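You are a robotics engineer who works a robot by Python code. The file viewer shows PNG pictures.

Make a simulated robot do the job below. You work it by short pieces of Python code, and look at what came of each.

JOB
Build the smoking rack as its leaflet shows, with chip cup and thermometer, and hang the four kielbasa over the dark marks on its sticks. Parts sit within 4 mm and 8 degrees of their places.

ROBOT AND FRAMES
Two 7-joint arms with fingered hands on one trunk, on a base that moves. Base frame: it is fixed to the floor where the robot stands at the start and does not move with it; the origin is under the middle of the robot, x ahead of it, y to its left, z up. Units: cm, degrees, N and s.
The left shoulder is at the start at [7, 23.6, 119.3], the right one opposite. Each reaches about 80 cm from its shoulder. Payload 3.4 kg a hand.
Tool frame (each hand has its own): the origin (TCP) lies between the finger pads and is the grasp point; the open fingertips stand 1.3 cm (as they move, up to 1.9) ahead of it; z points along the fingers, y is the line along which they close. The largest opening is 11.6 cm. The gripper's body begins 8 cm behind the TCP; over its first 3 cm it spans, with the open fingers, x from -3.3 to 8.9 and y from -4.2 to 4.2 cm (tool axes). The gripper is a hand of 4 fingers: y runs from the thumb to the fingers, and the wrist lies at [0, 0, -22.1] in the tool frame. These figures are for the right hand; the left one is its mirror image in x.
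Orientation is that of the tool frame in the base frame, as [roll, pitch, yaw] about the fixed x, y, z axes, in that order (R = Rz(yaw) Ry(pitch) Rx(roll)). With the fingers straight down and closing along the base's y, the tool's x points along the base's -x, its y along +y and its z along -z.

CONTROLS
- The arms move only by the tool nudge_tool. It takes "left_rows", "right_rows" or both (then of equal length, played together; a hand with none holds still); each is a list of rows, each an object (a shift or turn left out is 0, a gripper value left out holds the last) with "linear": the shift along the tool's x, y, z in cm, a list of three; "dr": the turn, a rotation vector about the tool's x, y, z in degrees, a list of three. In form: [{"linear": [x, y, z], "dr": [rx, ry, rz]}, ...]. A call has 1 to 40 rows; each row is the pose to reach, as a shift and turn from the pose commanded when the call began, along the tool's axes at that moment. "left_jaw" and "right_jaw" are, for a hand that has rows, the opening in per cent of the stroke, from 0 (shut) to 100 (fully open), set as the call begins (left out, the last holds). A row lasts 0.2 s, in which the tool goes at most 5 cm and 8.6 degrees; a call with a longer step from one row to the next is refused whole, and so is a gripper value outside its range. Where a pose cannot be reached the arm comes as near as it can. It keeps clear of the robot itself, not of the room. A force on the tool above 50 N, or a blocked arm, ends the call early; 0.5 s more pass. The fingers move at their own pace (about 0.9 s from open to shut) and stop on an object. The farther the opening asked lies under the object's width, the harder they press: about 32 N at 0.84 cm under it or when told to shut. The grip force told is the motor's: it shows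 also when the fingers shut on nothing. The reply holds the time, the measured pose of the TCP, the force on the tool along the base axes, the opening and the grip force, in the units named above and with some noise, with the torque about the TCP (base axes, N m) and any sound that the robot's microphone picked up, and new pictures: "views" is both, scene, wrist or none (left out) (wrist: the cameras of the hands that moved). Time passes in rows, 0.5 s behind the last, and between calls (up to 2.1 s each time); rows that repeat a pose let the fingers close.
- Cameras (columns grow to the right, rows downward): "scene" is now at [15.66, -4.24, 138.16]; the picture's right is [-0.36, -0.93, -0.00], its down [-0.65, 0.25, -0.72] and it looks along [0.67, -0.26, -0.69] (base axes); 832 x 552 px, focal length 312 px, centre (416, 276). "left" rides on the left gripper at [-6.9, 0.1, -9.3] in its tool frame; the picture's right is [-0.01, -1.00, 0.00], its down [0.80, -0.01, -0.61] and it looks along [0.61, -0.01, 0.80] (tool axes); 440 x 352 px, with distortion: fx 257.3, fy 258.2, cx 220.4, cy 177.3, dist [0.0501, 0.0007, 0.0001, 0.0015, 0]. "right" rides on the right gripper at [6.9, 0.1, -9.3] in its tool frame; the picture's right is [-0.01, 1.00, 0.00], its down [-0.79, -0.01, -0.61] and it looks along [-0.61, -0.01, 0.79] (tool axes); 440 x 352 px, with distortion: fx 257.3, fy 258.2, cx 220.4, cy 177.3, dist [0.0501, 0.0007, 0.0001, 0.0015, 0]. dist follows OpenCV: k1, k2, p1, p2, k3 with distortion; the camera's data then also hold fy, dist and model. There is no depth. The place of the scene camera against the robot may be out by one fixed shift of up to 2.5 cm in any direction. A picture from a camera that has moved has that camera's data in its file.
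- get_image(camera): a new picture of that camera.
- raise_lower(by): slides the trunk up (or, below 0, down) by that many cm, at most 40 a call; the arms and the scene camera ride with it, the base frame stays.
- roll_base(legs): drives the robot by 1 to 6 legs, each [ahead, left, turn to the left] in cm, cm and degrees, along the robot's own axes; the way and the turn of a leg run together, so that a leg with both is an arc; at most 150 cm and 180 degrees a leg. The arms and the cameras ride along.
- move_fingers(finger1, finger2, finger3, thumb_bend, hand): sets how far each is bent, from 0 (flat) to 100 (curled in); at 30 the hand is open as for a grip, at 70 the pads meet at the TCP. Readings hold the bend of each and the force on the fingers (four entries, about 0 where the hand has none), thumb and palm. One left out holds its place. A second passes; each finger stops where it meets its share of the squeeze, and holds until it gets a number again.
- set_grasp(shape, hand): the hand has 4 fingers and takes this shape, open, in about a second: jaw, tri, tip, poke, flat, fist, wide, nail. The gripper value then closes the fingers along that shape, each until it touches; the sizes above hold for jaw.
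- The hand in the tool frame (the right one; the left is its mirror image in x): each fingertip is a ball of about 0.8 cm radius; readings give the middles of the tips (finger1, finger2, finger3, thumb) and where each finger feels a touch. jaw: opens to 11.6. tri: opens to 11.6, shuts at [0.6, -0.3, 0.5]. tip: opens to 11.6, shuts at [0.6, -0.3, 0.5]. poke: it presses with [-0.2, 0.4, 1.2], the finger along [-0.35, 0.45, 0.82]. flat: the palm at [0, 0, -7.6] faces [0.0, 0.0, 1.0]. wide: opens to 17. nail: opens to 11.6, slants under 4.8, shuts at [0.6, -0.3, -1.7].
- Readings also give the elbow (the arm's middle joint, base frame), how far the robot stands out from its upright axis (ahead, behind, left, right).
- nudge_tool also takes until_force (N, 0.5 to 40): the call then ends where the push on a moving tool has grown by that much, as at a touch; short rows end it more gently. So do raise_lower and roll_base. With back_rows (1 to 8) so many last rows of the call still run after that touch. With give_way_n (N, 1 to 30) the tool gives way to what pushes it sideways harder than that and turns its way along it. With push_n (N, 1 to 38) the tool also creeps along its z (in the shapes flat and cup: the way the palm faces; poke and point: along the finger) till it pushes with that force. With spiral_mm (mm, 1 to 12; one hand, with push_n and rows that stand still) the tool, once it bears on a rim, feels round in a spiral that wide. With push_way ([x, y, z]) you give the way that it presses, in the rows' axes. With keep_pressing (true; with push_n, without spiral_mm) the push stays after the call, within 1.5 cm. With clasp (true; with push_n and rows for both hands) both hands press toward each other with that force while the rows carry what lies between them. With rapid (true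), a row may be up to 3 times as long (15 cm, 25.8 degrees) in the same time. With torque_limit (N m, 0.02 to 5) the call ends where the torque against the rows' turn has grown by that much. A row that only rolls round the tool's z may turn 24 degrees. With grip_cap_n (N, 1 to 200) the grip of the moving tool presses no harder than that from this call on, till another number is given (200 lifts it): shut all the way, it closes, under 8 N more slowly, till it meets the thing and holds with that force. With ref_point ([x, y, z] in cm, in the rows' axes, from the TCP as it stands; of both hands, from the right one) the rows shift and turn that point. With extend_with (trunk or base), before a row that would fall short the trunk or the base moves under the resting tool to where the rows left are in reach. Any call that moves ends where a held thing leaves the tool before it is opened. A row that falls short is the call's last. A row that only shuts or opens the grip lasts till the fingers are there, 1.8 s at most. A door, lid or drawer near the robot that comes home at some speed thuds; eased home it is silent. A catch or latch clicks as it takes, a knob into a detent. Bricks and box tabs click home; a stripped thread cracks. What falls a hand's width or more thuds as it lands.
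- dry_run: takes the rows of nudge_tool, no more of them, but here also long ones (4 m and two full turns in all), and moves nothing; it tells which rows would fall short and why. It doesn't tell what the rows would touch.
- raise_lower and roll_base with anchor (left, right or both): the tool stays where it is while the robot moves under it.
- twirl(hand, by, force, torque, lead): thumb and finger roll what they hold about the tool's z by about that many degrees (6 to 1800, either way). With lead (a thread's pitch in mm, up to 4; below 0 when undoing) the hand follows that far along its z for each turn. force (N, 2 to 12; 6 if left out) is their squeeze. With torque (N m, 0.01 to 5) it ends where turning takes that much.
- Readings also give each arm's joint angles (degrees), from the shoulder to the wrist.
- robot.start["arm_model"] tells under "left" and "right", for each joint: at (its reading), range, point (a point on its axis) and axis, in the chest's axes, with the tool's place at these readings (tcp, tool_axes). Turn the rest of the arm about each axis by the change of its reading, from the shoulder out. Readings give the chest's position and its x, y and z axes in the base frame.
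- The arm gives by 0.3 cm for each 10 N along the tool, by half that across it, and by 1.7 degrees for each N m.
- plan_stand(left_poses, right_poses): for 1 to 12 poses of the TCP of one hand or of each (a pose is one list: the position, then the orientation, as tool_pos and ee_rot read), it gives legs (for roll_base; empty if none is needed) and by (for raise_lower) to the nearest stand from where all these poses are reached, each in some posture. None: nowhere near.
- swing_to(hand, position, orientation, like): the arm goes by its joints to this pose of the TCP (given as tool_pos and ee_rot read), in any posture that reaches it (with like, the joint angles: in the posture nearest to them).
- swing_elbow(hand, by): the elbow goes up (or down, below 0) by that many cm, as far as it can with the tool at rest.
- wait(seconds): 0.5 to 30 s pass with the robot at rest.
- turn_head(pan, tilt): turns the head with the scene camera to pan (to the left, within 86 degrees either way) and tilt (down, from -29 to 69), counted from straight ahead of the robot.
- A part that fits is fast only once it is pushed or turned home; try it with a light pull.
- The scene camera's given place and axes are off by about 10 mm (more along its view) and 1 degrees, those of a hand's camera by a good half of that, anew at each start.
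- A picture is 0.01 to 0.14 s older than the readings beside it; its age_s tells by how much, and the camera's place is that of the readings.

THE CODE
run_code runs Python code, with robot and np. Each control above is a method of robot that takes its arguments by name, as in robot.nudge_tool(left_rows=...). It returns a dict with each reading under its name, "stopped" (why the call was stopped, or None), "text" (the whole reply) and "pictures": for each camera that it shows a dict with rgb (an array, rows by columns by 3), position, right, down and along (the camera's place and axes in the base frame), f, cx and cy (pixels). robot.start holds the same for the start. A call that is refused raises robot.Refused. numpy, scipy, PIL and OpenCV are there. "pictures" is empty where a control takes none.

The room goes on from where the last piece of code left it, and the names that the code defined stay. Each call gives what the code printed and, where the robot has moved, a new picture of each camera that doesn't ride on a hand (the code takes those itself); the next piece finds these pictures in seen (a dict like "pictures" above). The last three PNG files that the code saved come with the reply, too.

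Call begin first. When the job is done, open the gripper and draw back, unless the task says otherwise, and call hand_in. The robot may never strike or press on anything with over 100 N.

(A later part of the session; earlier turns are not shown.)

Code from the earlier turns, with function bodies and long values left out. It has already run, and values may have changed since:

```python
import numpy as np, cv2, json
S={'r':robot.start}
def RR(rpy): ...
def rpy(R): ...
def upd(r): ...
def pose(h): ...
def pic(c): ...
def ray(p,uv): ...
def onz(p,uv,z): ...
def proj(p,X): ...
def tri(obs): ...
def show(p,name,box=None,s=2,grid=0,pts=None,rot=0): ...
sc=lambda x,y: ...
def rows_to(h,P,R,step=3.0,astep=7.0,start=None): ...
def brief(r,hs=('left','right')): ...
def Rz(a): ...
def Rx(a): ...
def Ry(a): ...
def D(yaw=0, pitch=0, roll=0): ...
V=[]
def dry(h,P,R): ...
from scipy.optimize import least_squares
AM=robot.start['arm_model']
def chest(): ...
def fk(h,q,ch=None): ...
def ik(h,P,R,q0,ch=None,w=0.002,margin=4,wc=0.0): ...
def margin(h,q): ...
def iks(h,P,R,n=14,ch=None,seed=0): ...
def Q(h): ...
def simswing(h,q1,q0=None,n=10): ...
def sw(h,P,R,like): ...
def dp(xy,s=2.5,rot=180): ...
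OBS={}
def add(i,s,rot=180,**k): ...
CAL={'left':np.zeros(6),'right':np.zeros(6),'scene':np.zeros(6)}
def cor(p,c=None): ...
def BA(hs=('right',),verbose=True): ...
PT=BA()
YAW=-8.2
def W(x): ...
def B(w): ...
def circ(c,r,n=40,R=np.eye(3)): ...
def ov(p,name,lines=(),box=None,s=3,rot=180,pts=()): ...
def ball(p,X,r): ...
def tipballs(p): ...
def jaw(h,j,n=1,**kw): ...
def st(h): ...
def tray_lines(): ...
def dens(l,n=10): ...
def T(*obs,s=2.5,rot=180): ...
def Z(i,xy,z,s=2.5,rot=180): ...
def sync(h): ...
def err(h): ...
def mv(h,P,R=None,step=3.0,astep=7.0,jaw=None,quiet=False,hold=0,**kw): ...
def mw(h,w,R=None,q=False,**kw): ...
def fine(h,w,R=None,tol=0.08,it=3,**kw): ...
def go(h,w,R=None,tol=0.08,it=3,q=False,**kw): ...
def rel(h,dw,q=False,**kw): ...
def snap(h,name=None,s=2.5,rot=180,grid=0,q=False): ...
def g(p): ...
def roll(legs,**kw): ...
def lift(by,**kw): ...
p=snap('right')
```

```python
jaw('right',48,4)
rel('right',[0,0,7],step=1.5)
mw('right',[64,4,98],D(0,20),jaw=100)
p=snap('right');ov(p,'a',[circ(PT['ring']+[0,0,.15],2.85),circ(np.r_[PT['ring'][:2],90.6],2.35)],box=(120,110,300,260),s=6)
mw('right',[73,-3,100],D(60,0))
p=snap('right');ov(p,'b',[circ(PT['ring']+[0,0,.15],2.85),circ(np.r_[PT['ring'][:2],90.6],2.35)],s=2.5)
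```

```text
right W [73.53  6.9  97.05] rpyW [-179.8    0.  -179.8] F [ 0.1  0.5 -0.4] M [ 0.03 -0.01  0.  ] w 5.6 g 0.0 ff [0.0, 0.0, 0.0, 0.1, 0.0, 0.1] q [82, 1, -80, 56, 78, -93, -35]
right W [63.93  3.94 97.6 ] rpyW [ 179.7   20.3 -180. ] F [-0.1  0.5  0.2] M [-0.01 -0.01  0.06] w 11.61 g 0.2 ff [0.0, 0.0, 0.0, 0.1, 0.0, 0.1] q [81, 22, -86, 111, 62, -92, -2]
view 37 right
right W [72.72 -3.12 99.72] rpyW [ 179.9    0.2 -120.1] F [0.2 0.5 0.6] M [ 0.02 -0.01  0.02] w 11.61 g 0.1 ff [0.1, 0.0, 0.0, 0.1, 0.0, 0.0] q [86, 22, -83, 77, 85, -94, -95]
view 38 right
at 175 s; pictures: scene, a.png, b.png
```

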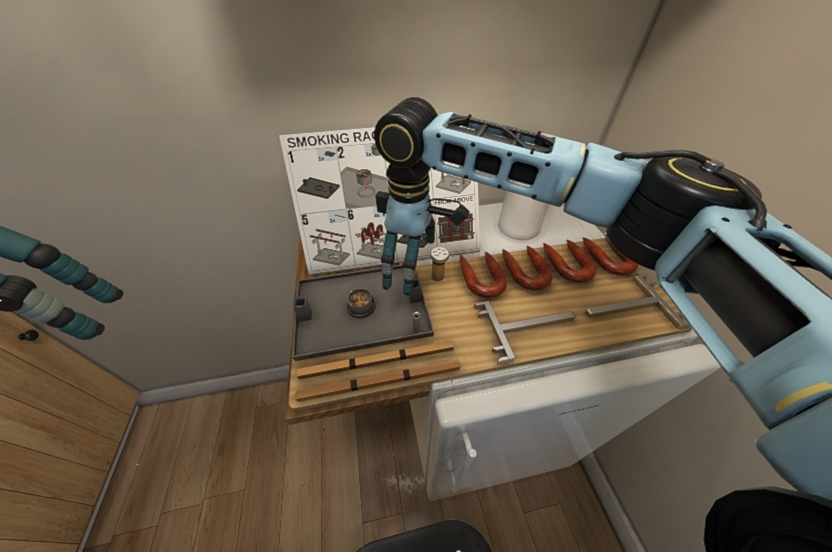

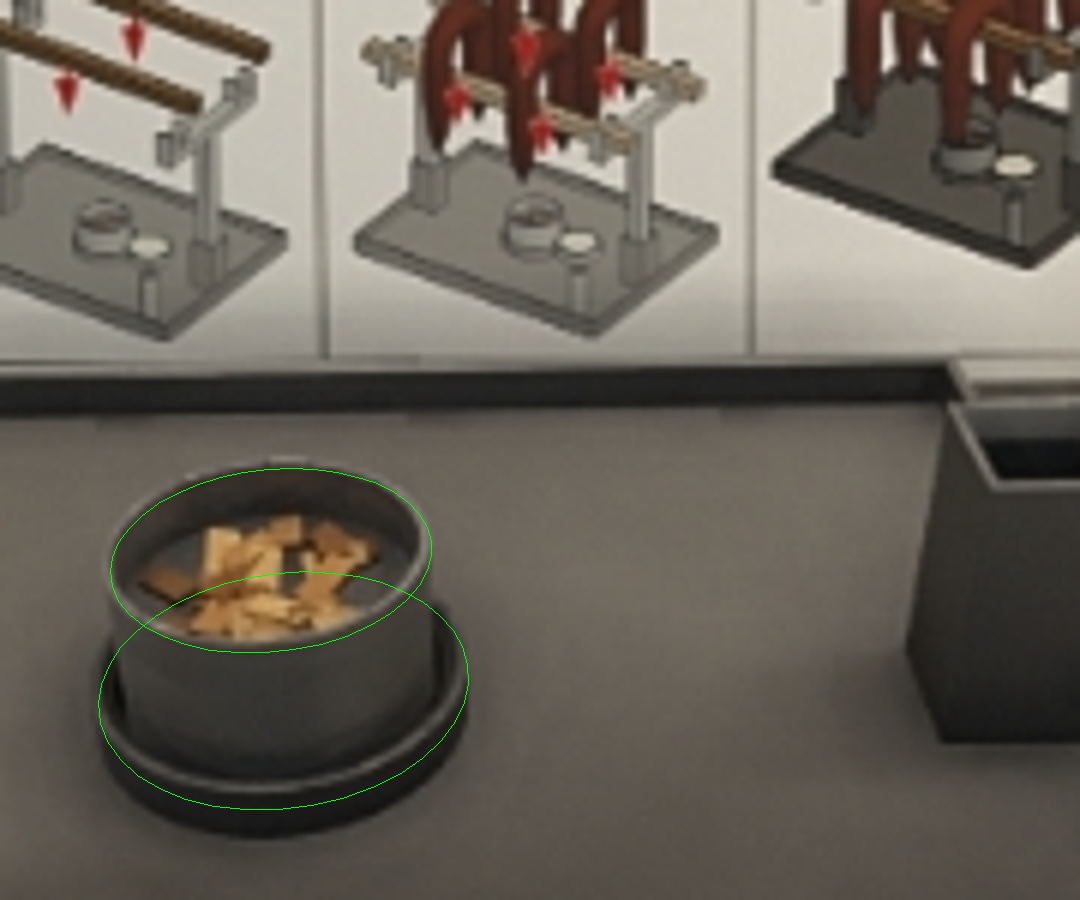

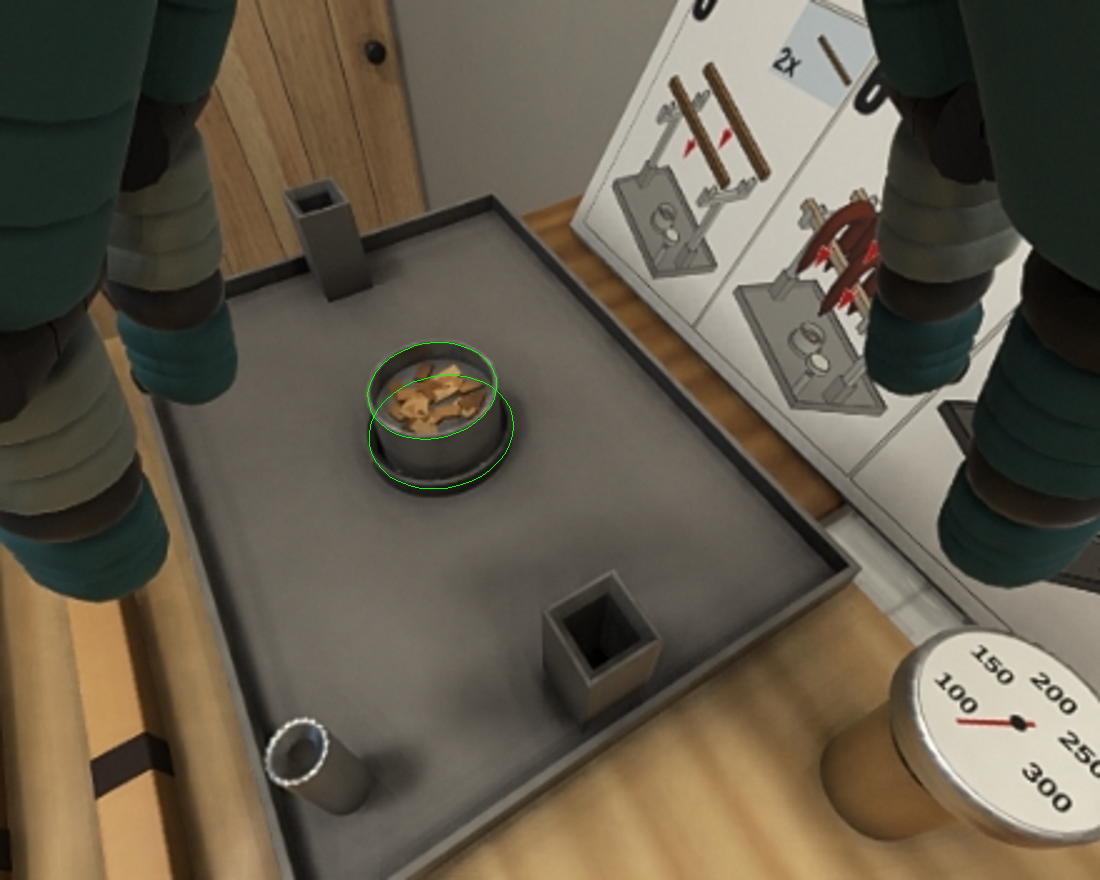

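```python
dial=W(PT['dial'])
mw('right',[76,-9,102],D(0),jaw=40,hold=2)
go('right',[dial[0],dial[1],98.5],D(0),it=1)
p=snap('right');ov(p,'a',[circ(PT['dial'],2.0)],s=2.5)
```

```text
right W [ 75.73  -9.19 101.83] rpyW [179.9  -0.3 179.8] F [ 0.4 -0.8 -0.7] M [ 0.03 -0.04  0.03] w 4.65 g 0.0 ff [0.1, 0.0, 0.0, 0.0, 0.0, 0.0] q [85, 27, -78, 72, 83, -98, -45]
right W [ 79.05 -10.68  98.57] rpyW [179.9  -0.4 179.9] F [ 0.4 -0.4 -0.1] M [-0.    0.03  0.02] w 4.65 g 0.1 ff [0.0, 0.0, 0.1, 0.0, 0.0, 0.0] q [88, 23, -86, 59, 86, -92, -53]
view 39 right
at 181 s; pictures: scene, a.png
```

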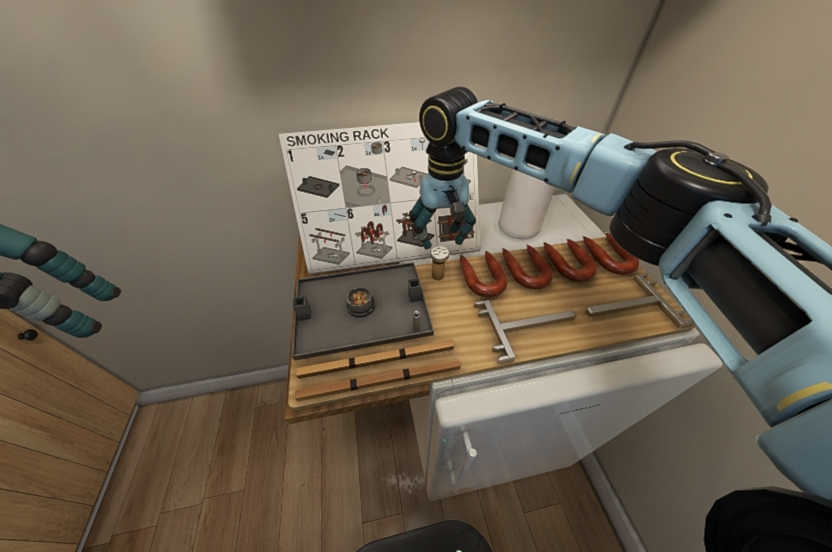

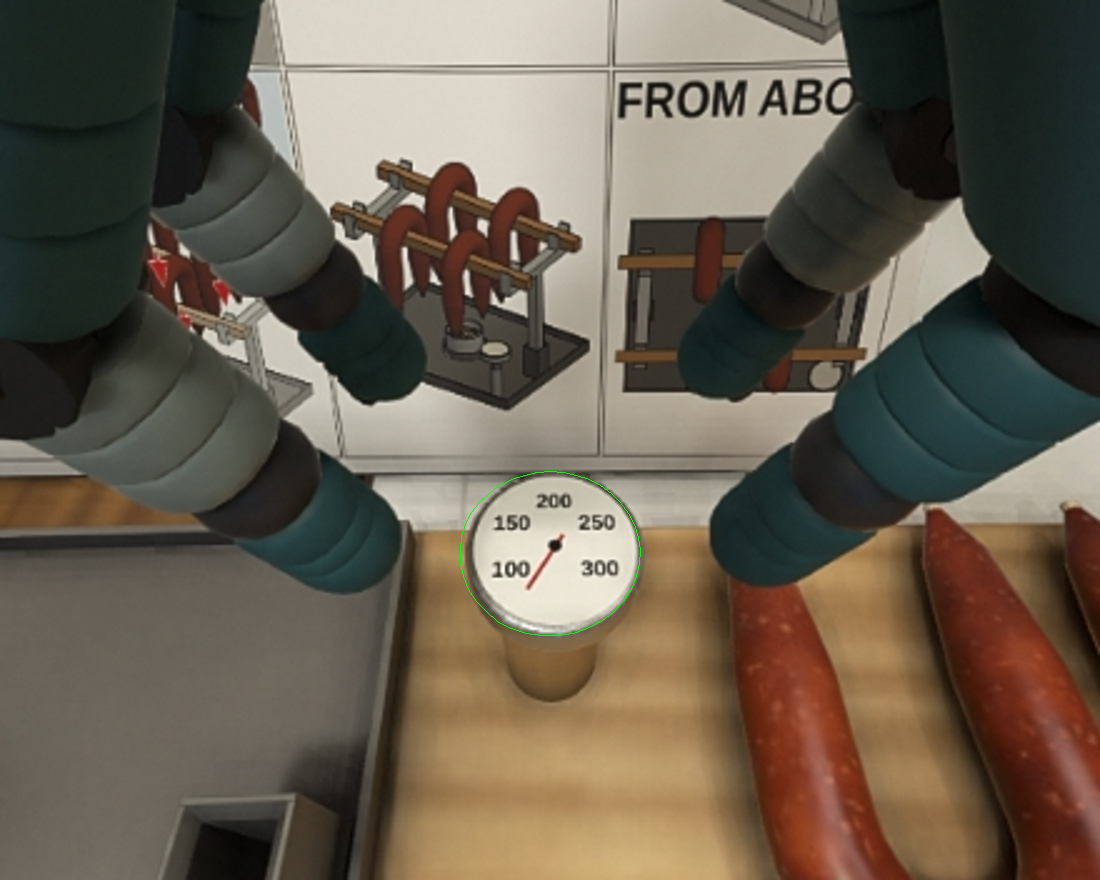

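```python
add(9,2.5,dial=(708,311),tube=(163,620),BR=(602,322))
add(12,2.5,dial=(685,342),tube=(162,635),sockR=(403,437),BR=(590,345))
add(13,2.5,dial=(482,321),tube=(171,735),sockR=(289,487),BR=(399,357),FR=(317,826),p1b=(718,645))
add(14,2.5,dial=(451,170),p1b=(884,753))
add(15,2.5,dial=(444,6),p1b=(973,695))
add(17,2.5,dial=(615,243),tube=(79,623),BR=(516,283),FR=(220,793),p1b=(814,771))
add(18,2.5,dial=(633,81),BR=(511,191),p1b=(906,759))
add(19,2.5,BR=(509,95),p1b=(1003,704))
add(38,2.5,dial=(1018,722),tube=(298,751),sockR=(602,625),BR=(859,567),BL=(494,196),sockL=(315,196))
add(39,2.5,dial=(555,545),BR=(410,521))
def BA(hs=('right',),verbose=False,sp=0.09,sr=0.12):
    names=sorted({n for i,n in OBS});names=[n for n in names if sum(1 for i,m in OBS if m==n)>1]
    X0=np.array([tri([(cor(V[i]),uv) for (i,m),uv in OBS.items() if m==n])[0] for n in names])
    byv={}
    for (i,n),uv in OBS.items():
        if n in names: byv.setdefault(i,[]).append((names.index(n),uv))
    k=6*len(hs);nv=len(byv);sig=np.r_[[sp]*3,[sr]*3]
    def f(x):
        dv=x[k:k+6*nv].reshape(-1,6);X=x[k+6*nv:].reshape(-1,3);res=[]
        for j,(i,l) in enumerate(byv.items()):
            h=V[i]['h'];c=x[6*hs.index(h):6*hs.index(h)+6] if h in hs else CAL[h]
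            res.append((proj(cor(V[i],c+dv[j]),X[[a for a,b in l]])-np.array([b for a,b in l])).ravel()/0.5)
        return np.r_[np.concatenate(res),x[:k]/0.7,(dv/sig).ravel()]
    x0=np.r_[np.concatenate([CAL[h] for h in hs]),np.zeros(6*nv),X0.ravel()]
    s=least_squares(f,x0,loss='soft_l1',f_scale=2,max_nfev=15);print('rms',np.sqrt((s.fun**2).mean()))
    for j,h in enumerate(hs): CAL[h]=s.x[6*j:6*j+6];print(h,CAL[h])
    cov=np.linalg.inv(s.jac.T@s.jac);print('sd',np.sqrt(np.diag(cov))[:k]);print('view sd',s.x[k:k+6*nv].reshape(-1,6).std(0))
    return dict(zip(names,s.x[k+6*nv:].reshape(-1,3)))
PT=BA()
for n,x in PT.items(): print(n,W(x))
```

```text
rms 0.6312275244800764
right [ 0.05 -0.27  0.91  0.06  0.11  0.29]
sd [0.07 0.15 0.18 0.14 0.15 0.13]
view sd [0.05 0.05 0.05 0.04 0.05 0.05]
BL [83.07 19.92 88.28]
BR [83.08 -5.89 88.46]
FL [64.34 20.17 88.15]
FR [64.36 -5.9  88.29]
cup [ 71.15 -10.48  89.78]
dial [ 79.11 -10.61  94.28]
mBL [61.17  9.67 88.18]
mBR [61.2   0.69 88.12]
mFL [57.17  9.69 88.2 ]
mFR [57.24  0.69 88.06]
p1b [ 69.31 -18.73  88.15]
p1eb [ 63.44 -33.97  88.15]
p1ef [ 62.11 -33.98  87.98]
p1f [ 56.19 -18.63  88.26]
p2eb [ 63.36 -37.68  88.36]
p2ef [ 62.04 -37.73  88.29]
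ring [73.66  7.12 88.07]
sockL [73.6  18.22 92.1 ]
sockR [73.74 -4.1  91.87]
tube [66.06 -2.91 91.98]
at 181 s; pictures: none, as the robot has not moved
```

```python
dial=W(PT['dial'])
r=go('right',[dial[0],dial[1],94.15],D(0),step=1,until_force=3,it=1)
p=snap('right');ov(p,'a',[circ(PT['dial'],2.0),circ(p['tp']+p['tR']@[0,0,-0.13],2.0)],s=2.5)
```

```text
right W [ 78.93 -10.69  94.04] rpyW [179.9  -0.3 179.9] F [ 0.6 -0.4  0.2] M [ 0.02 -0.02  0.03] w 4.65 g 0.1 ff [0.1, 0.0, 0.0, 0.1, 0.0, 0.1] q [83, 22, -86, 58, 84, -87, -54]
view 40 right
at 185 s; pictures: scene, a.png
```

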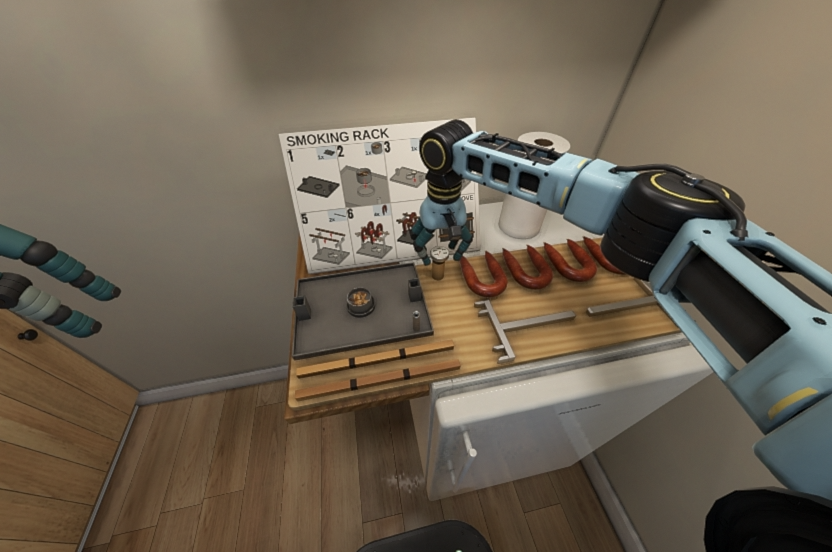

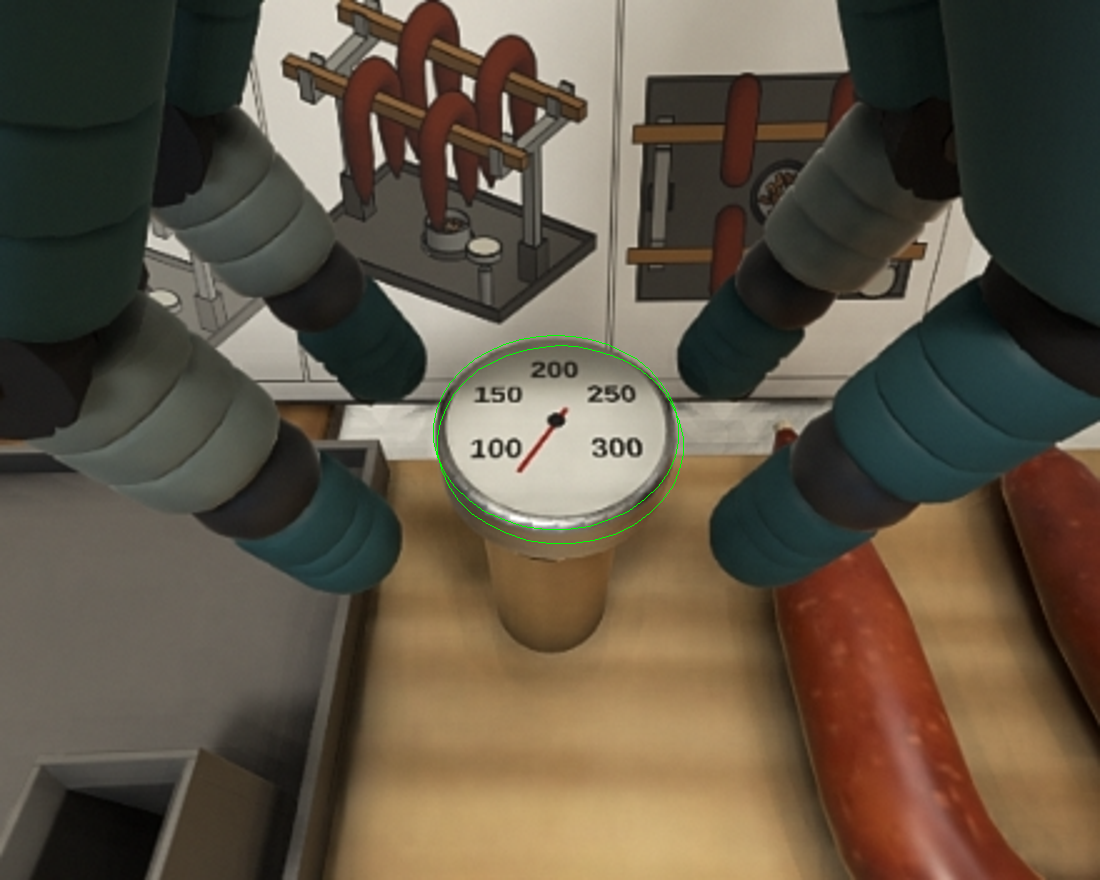

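```python
rel('right',[0.1,0,0.03],q=True)
jaw('right',0,1,grip_cap_n=9);upd(robot.wait(seconds=1));st('right');print(S['r']['right_fingertips'],S['r'].get('right_touch'))
p=snap('right','a')
r=rel('right',[0,0,3],step=0.5,until_force=5)
p=snap('right','b')
if not r['stopped']:
    r=rel('right',[0,0,5],step=0.7,until_force=5)
    p=snap('right','c');print(S['r']['right_fingertips'],S['r'].get('right_touch'))
```

```text
right W [ 78.93 -10.68  94.04] rpyW [179.9  -0.3 179.9] F [0.8 0.2 0.1] M [-0.03 -0.    0.04] w 1.9 g 9.0 ff [8.2, 6.8, 8.2, 0.0, 6.2, 0.1] q [83, 22, -86, 58, 84, -87, -54]
[[1.88, 1.73, 0.41], [-1.89, 1.64, 0.34], [-1.89, -1.63, 0.38], [1.92, -1.42, 0.41]] [[1.49, 1.3, 0.42], [-1.47, 1.36, 0.31], [-1.49, -1.2, 0.42], [1.48, -1.17, 0.45]]
view 41 right
right W [ 79.19 -10.67  97.14] rpyW [179.9  -0.4 179.9] F [ 0.3 -0.2  0.1] M [-0.03 -0.01  0.04] w 1.9 g 8.5 ff [8.5, 7.2, 8.4, 0.0, 6.6, 0.1] q [85, 22, -85, 58, 85, -90, -54]
view 42 right
right W [ 78.96 -10.58 102.05] rpyW [179.9  -0.4 179.9] F [ 0.3 -0.5 -0.5] M [-0.04 -0.03  0.02] w 1.89 g 9.1 ff [8.7, 7.4, 9.2, 0.0, 7.5, 0.1] q [90, 22, -82, 58, 86, -96, -53]
view 43 right
[[1.88, 1.73, 0.41], [-1.89, 1.64, 0.34], [-1.89, -1.63, 0.38], [1.86, -1.5, 0.33]] [[1.42, 1.3, 0.45], [-1.5, 1.41, 0.4], [-1.5, -1.18, 0.38], [1.47, -1.18, 0.39]]
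at 194 s; pictures: scene, a.png, b.png, c.png
```

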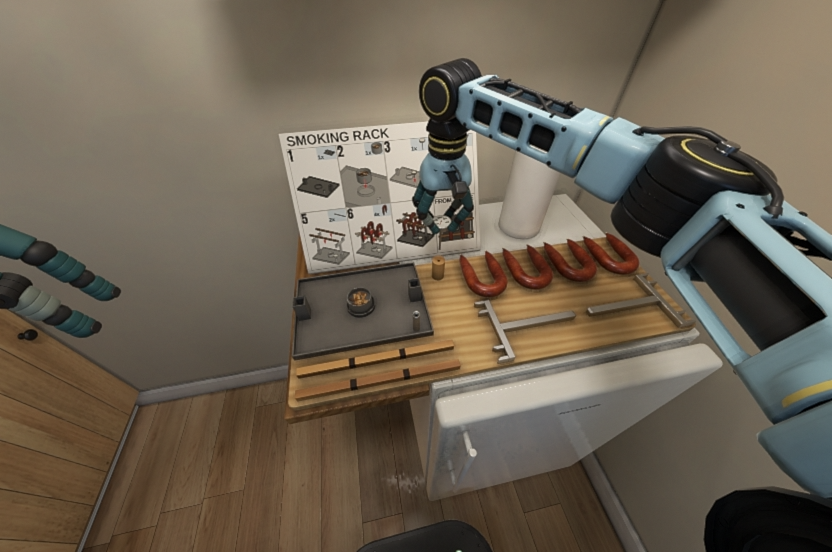

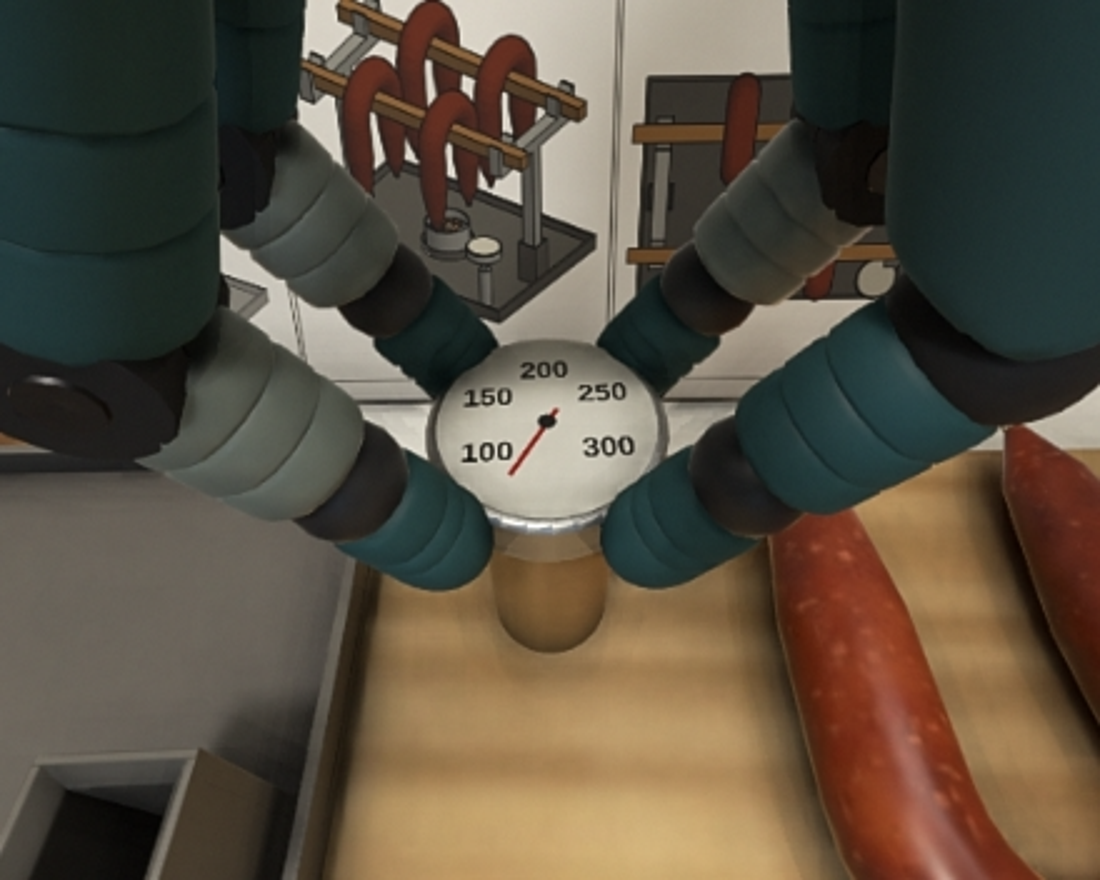

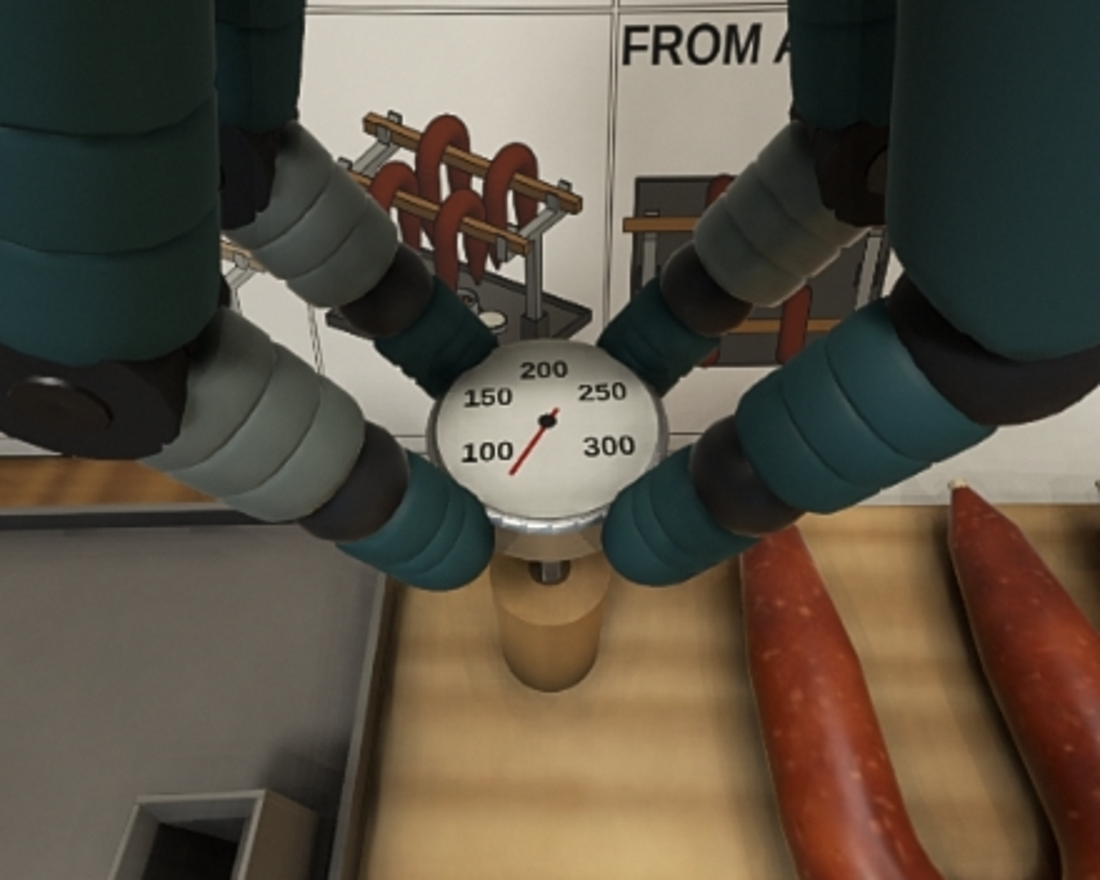

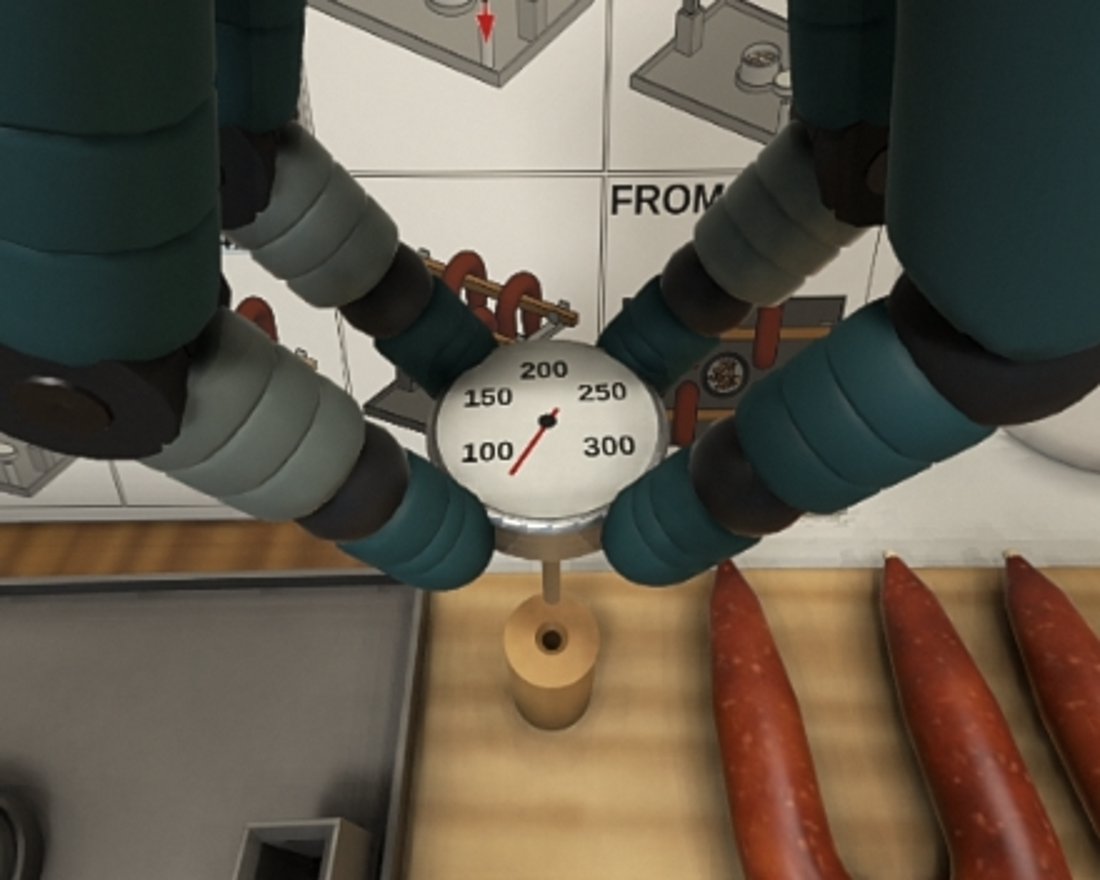

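```python
def toolray(p,xy,s=2.5,rot=180):
    o,d=ray(cor(p),dp(xy,s,rot));return p['tR'].T@(o-p['tp']),p['tR'].T@d
def intool(p,xy,axis,val,s=2.5,rot=180):
    o,d=toolray(p,xy,s,rot);return o+d*(val-o[axis])/d[axis]
print('tip',intool(V[43],(552,597),0,0.0),'dial',intool(V[43],(547,421),2,-0.2))
tube=W(PT['tube'])
mw('right',[72,-7,102],D(0))
go('right',[tube[0],tube[1]-0.08,99.6],D(0),it=1)
p=snap('right');ov(p,'a',[circ(PT['tube'],.7)],box=(180,70,260,150),s=10)
show(p,'b',s=2.5,rot=180)
```

```text
tip [0.   0.01 6.61] dial [-0.04  0.1  -0.2 ]
right W [ 72.04  -7.21 101.83] rpyW [179.9  -0.3 179.9] F [-0.9 -0.  -0.1] M [0.04 0.01 0.01] w 1.9 g 8.9 ff [9.7, 7.7, 9.3, 0.0, 7.2, 0.0] q [88, 30, -82, 84, 87, -96, -36]
right W [66.01 -2.9  99.59] rpyW [179.9  -0.3 179.9] F [-1.  -0.   0.1] M [ 0.05 -0.   -0.01] w 1.9 g 8.7 ff [9.3, 8.0, 9.6, 0.0, 7.9, 0.0] q [84, 30, -83, 97, 86, -95, -22]
view 44 right
at 198 s; pictures: scene, a.png, b.png
```

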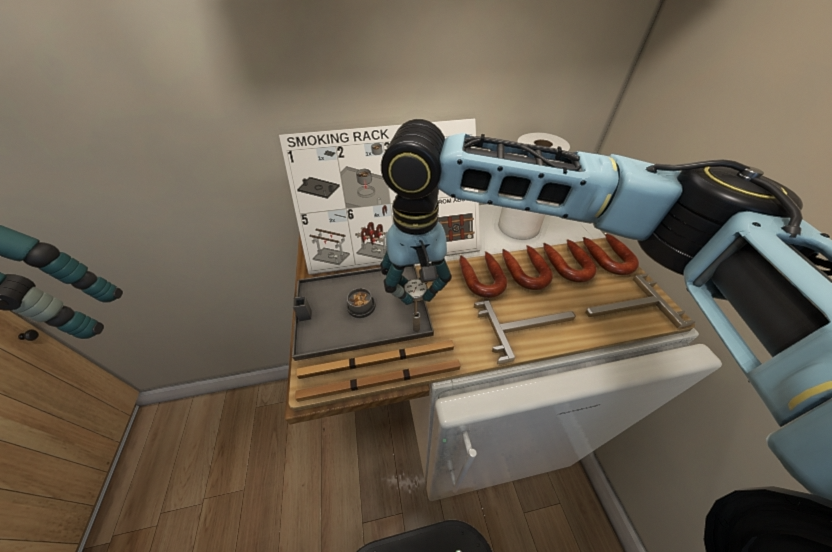

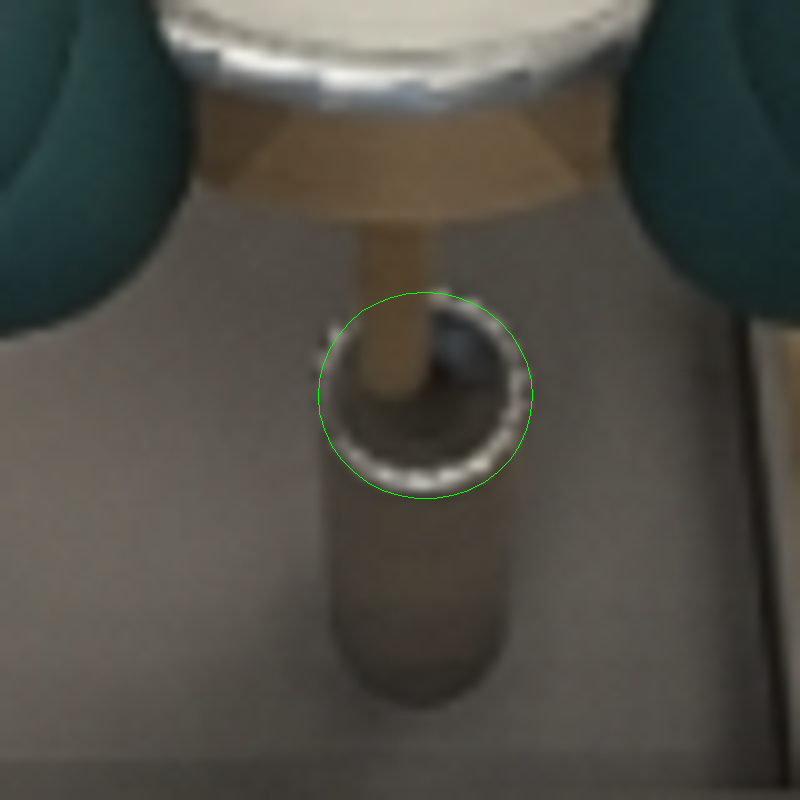

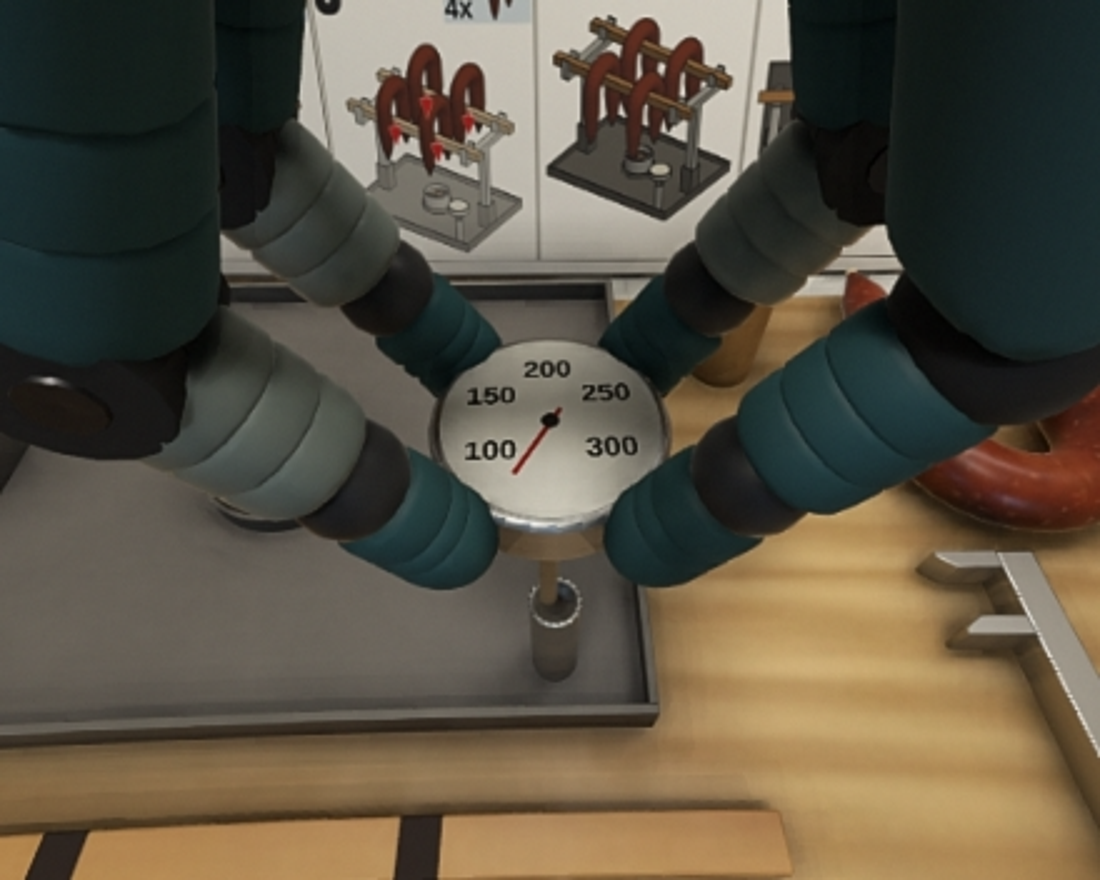

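```python
rel('right',[0.1,-0.17,0],q=True)
r=rel('right',[0,0,-1.5],step=0.25,until_force=3)
p=snap('right');show(p,'a',(180,70,260,150),10,rot=180)
if not r['stopped']:
    r=rel('right',[0,0,-4.2],step=0.2,until_force=4)
    p=snap('right','b');st('right')
```

```text
right W [65.9  -3.1  98.12] rpyW [179.9  -0.3 179.9] F [-0.5 -0.1  0.3] M [-0.01  0.01  0.01] w 1.9 g 9.0 ff [9.5, 7.6, 9.8, 0.0, 7.7, 0.0] q [83, 30, -83, 97, 84, -94, -22]
view 45 right
RESYNC stopped in row 21 (right hand): the force on the tool changed by as much as was asked; the commanded pose now lies on the row's line, as far along as the tool got [-0.06 -0.13  0.63  0.1   0.4  -0.1 ]
right W [66.1  -3.07 94.63] rpyW [179.9  -0.4 179.9] F [-0.1 -0.5  1.2] M [0.04 0.02 0.03] w 1.92 g 9.0 ff [10.7, 7.1, 10.5, 0.0, 7.6, 0.1] q [80, 30, -85, 96, 81, -90, -23]
view 46 right
right W [66.07 -3.08 94.64] rpyW [179.9  -0.4 179.9] F [-0.3 -0.3 -0.7] M [-0.01 -0.03  0.  ] w 1.92 g 8.6 ff [10.5, 7.3, 10.7, 0.0, 7.7, 0.1] q [79, 30, -85, 96, 81, -90, -23]
at 207 s; pictures: scene, a.png, b.png
```

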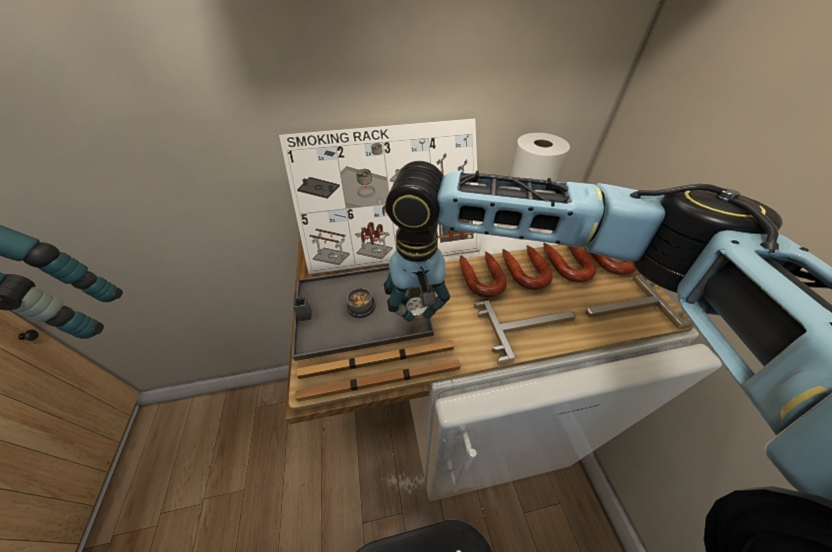

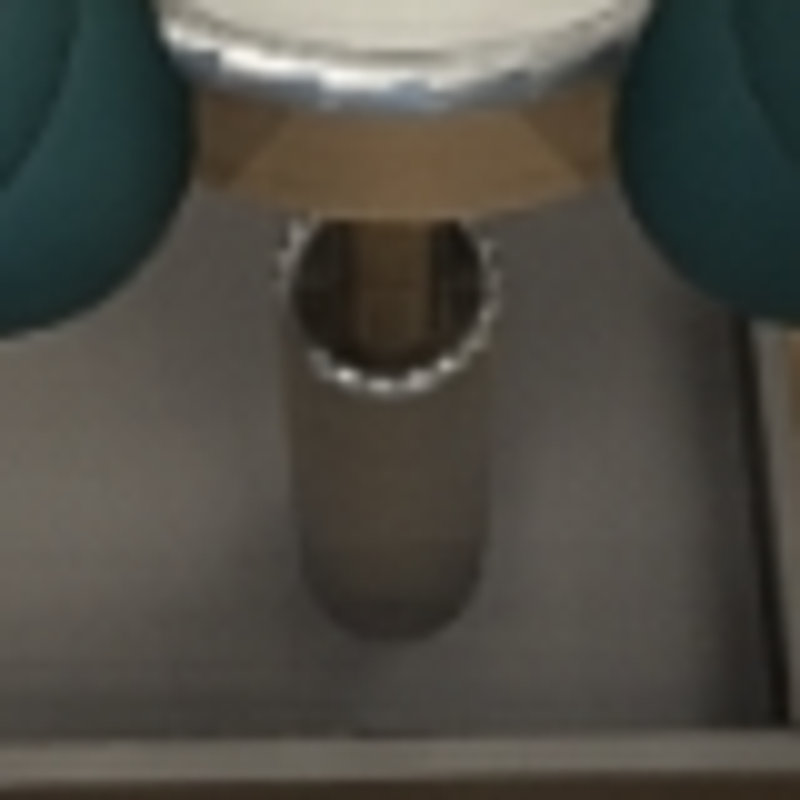

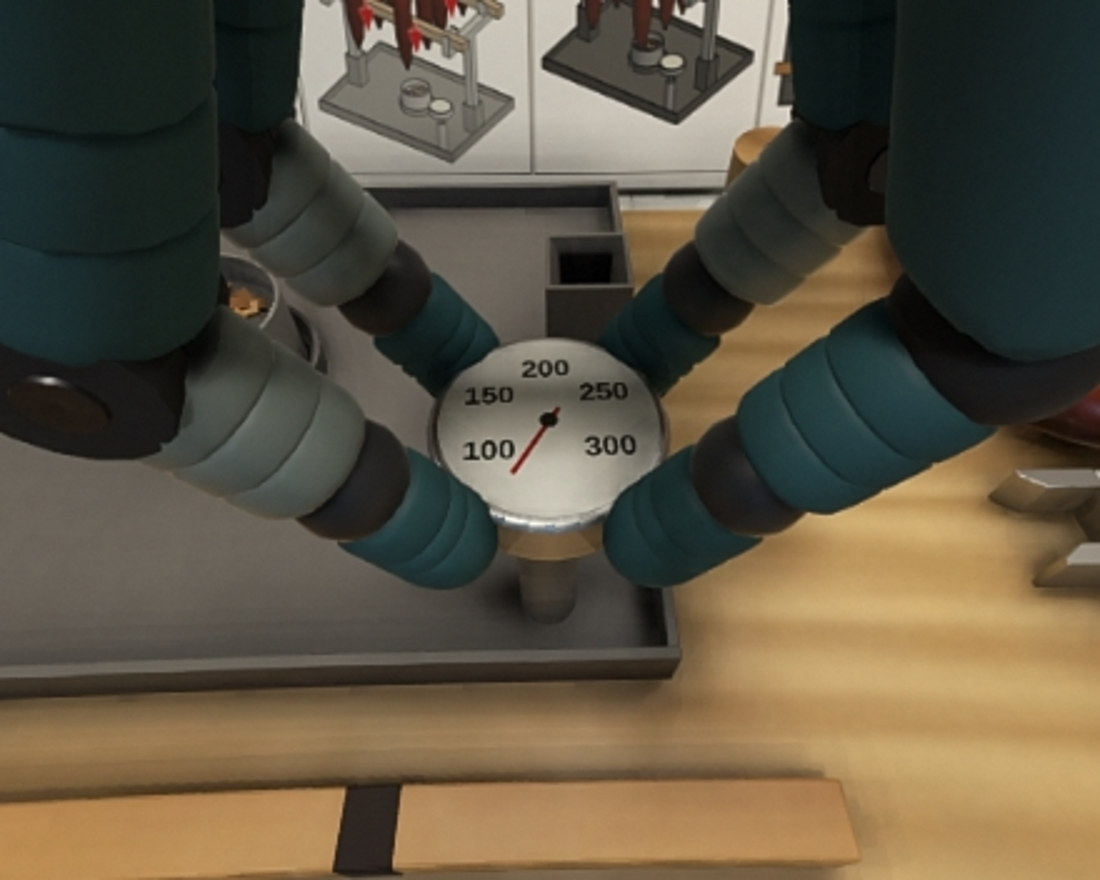

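```python
r=rel('right',[0,0,-0.8],step=0.1,until_force=7)
jaw('right',42,4)
rel('right',[0,0,6],step=1.5)
mw('right',[66,-14,98],D(70,20),jaw=100)
p=snap('right','a')
```

```text
RESYNC stopped in row 5 (right hand): the force on the tool changed by as much as was asked; the commanded pose now lies on the row's line, as far along as the tool got [-0.    0.03  0.8   0.1  -0.   -0.  ]
right W [66.1  -3.04 94.63] rpyW [179.8  -0.4 179.9] F [-0.3  0.1  2. ] M [-0.01  0.04 -0.01] w 1.9 g 8.7 ff [9.7, 7.8, 10.1, 0.0, 7.6, 0.0] q [79, 30, -85, 96, 81, -90, -23]
right W [ 66.16  -3.09 100.49] rpyW [179.9  -0.3 179.9] F [-0.5  0.4  0.1] M [ 0.02  0.   -0.01] w 4.96 g 0.1 ff [0.1, 0.0, 0.0, 0.0, 0.0, 0.0] q [84, 30, -81, 97, 86, -97, -22]
right W [ 65.96 -14.28  97.82] rpyW [-179.7   20.2 -110. ] F [ 0.7 -0.9  0. ] M [0.02 0.01 0.03] w 11.58 g 0.0 ff [0.1, 0.0, 0.0, 0.0, 0.1, 0.0] q [75, 64, -77, 113, 91, -73, -112]
view 47 right
at 215 s; pictures: scene, a.png
```

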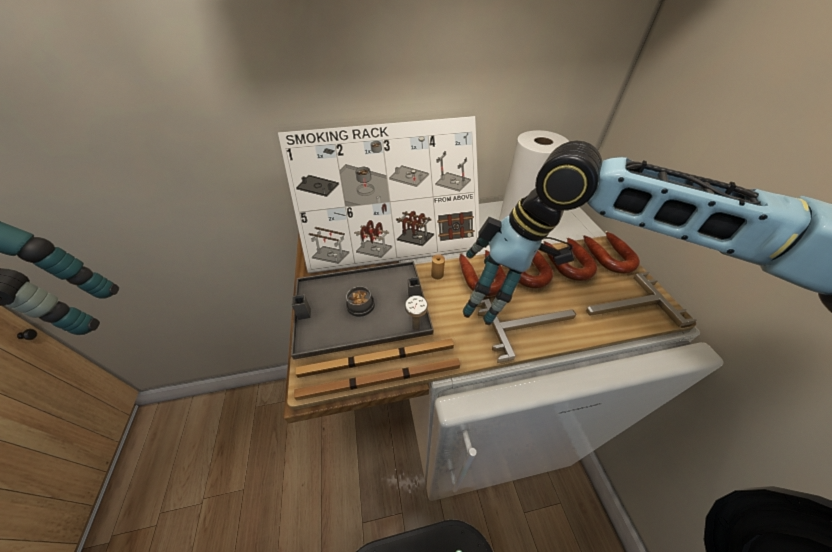

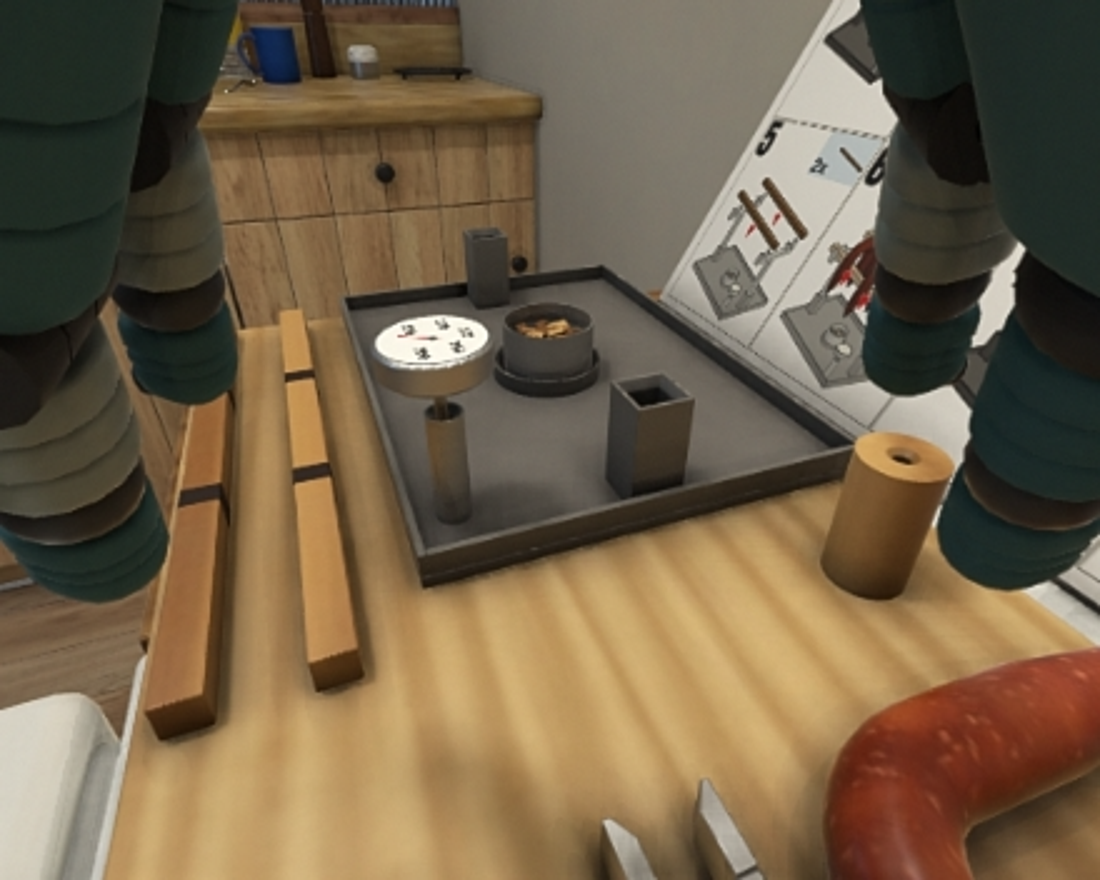

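```python
RH=D(-90)
RI=Rz(YAW)@Rx(90)@Rz(-YAW)@RH
print(Rz(-YAW)@RI, S['r']['chest position'])
def ikW(h,w,R,n=10,dz=0,dxy=(0,0)):
    c,C=chest();ch=(c+[0,0,dz]+B([dxy[0],dxy[1],0]),C)
    rng=np.random.default_rng(0);rg=np.array(AM[h]['range']);out=[]
    for i in range(n):
        q0=rg.mean(1)+(rng.random(7)-.5)*(rg[:,1]-rg[:,0])*.7 if i else Q(h)
        q,e=ik(h,B(w),R,q0,ch,w=0.0005,wc=0.3)
        if e<0.3 and all(np.abs(q-o).max()>15 for o in out): out.append(q)
    for q in out: print('  ',q.round(0),'margin',round(margin(h,q)),'elbowW',W(fk(h,q,ch)[2][3]).round(0))
    return out
for w,R in [([62.8,-23,88.3],RH),([73.6,18.2,98.9],RI),([73.6,18.2,106],RI),([73.7,-4.1,98.9],RI),([62.7,-49,88.3],D(90))]:
    print(w);ikW('right',w,R)
```

```text
[[-0.  1. -0.]
 [ 0. -0.  1.]
 [ 1.  0. -0.]] [19.65, 1.47, 120.92]
[62.8, -23, 88.3]
   [ 69.  65. -84. 109.  77. -80.  46.] margin 35 elbowW [ 40. -42. 116.]
   [  75.   65.  -91.  109. -101.   78. -134.] margin 35 elbowW [ 40. -42. 117.]
   [ -57.  132.   28.  109.  -78.   50. -134.] margin 9 elbowW [ 44. -38. 129.]
[73.6, 18.2, 98.9]
   [ 42.   1. -37.  53. 115. -61.  -2.] margin 24 elbowW [ 46. -17. 102.]
   [  73.   11. -106.   53.   21.   50.  146.] margin 26 elbowW [ 52. -21. 112.]
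   [  80.    8. -123.   53. -138.  -54.  -42.] margin 24 elbowW [ 53. -20. 115.]
[73.6, 18.2, 106]
   [ 45.   5. -38.  65. 113. -58.  12.] margin 28 elbowW [ 47. -19. 103.]
   [  85.   16. -111.   65.   30.   45.  147.] margin 25 elbowW [ 53. -24. 117.]
   [  44.    3.  -35.   65.  -71.   59. -167.] margin 5 elbowW [ 47. -19. 103.]
   [  91.   13. -122.   65. -136.  -49.  -39.] margin 25 elbowW [ 54. -22. 120.]
[73.7, -4.1, 98.9]
   [ 34.  21. -18.  61. 117. -85.   0.] margin 30 elbowW [ 43. -28. 101.]
   [  72.   40. -103.   61.   11.   70.  150.] margin 22 elbowW [ 48. -34. 113.]
   [  83.   36. -126.   61. -150.  -73.  -39.] margin 14 elbowW [ 50. -33. 117.]
[62.7, -49, 88.3]
   [ 61.  81. -76.  79. -92.  75.  -1.] margin 40 elbowW [ 33. -45. 118.]
   [  26.   75.  -30.   79. -103.   84.   -2.] margin 31 elbowW [ 33. -45. 114.]
   [ 85.  -1. 103.  79. -87. -76. 102.] margin 22 elbowW [ 54. -21. 118.]
   [ 46.  79. -57.  79. -95.  78.  -1.] margin 37 elbowW [ 33. -45. 117.]
   [ 91.   1. 111.  79.  85.  70. -78.] margin 24 elbowW [ 54. -22. 121.]
at 215 s; pictures: none, as the robot has not moved
```

```python
mw('right',[63,-20,102],D(0),astep=8)
mw('right',[62.8,-23,99],D(-90),astep=8)
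p=snap('right');ov(p,'a',[],pts=[PT[k] for k in('p1b','p1f','p1eb','p1ef','p2eb','p2ef')],s=2.5)
```

```text
right W [ 62.84 -20.01 101.79] rpyW [-180.     0.3 -179.9] F [0.2 0.6 1.1] M [-0.01 -0.   -0.03] w 11.58 g 0.0 ff [0.1, 0.0, 0.0, 0.1, 0.1, 0.0] q [81, 63, -75, 114, 89, -98, -38]
right W [ 62.61 -23.11  98.88] rpyW [179.9  -0.1  90.2] F [-1.3  0.2  0.4] M [-0.01 -0.02 -0.03] w 11.58 g 0.1 ff [0.1, 0.0, 0.1, 0.1, 0.0, 0.1] q [74, 67, -72, 114, 85, -95, 47]
view 48 right
at 222 s; pictures: scene, a.png
```

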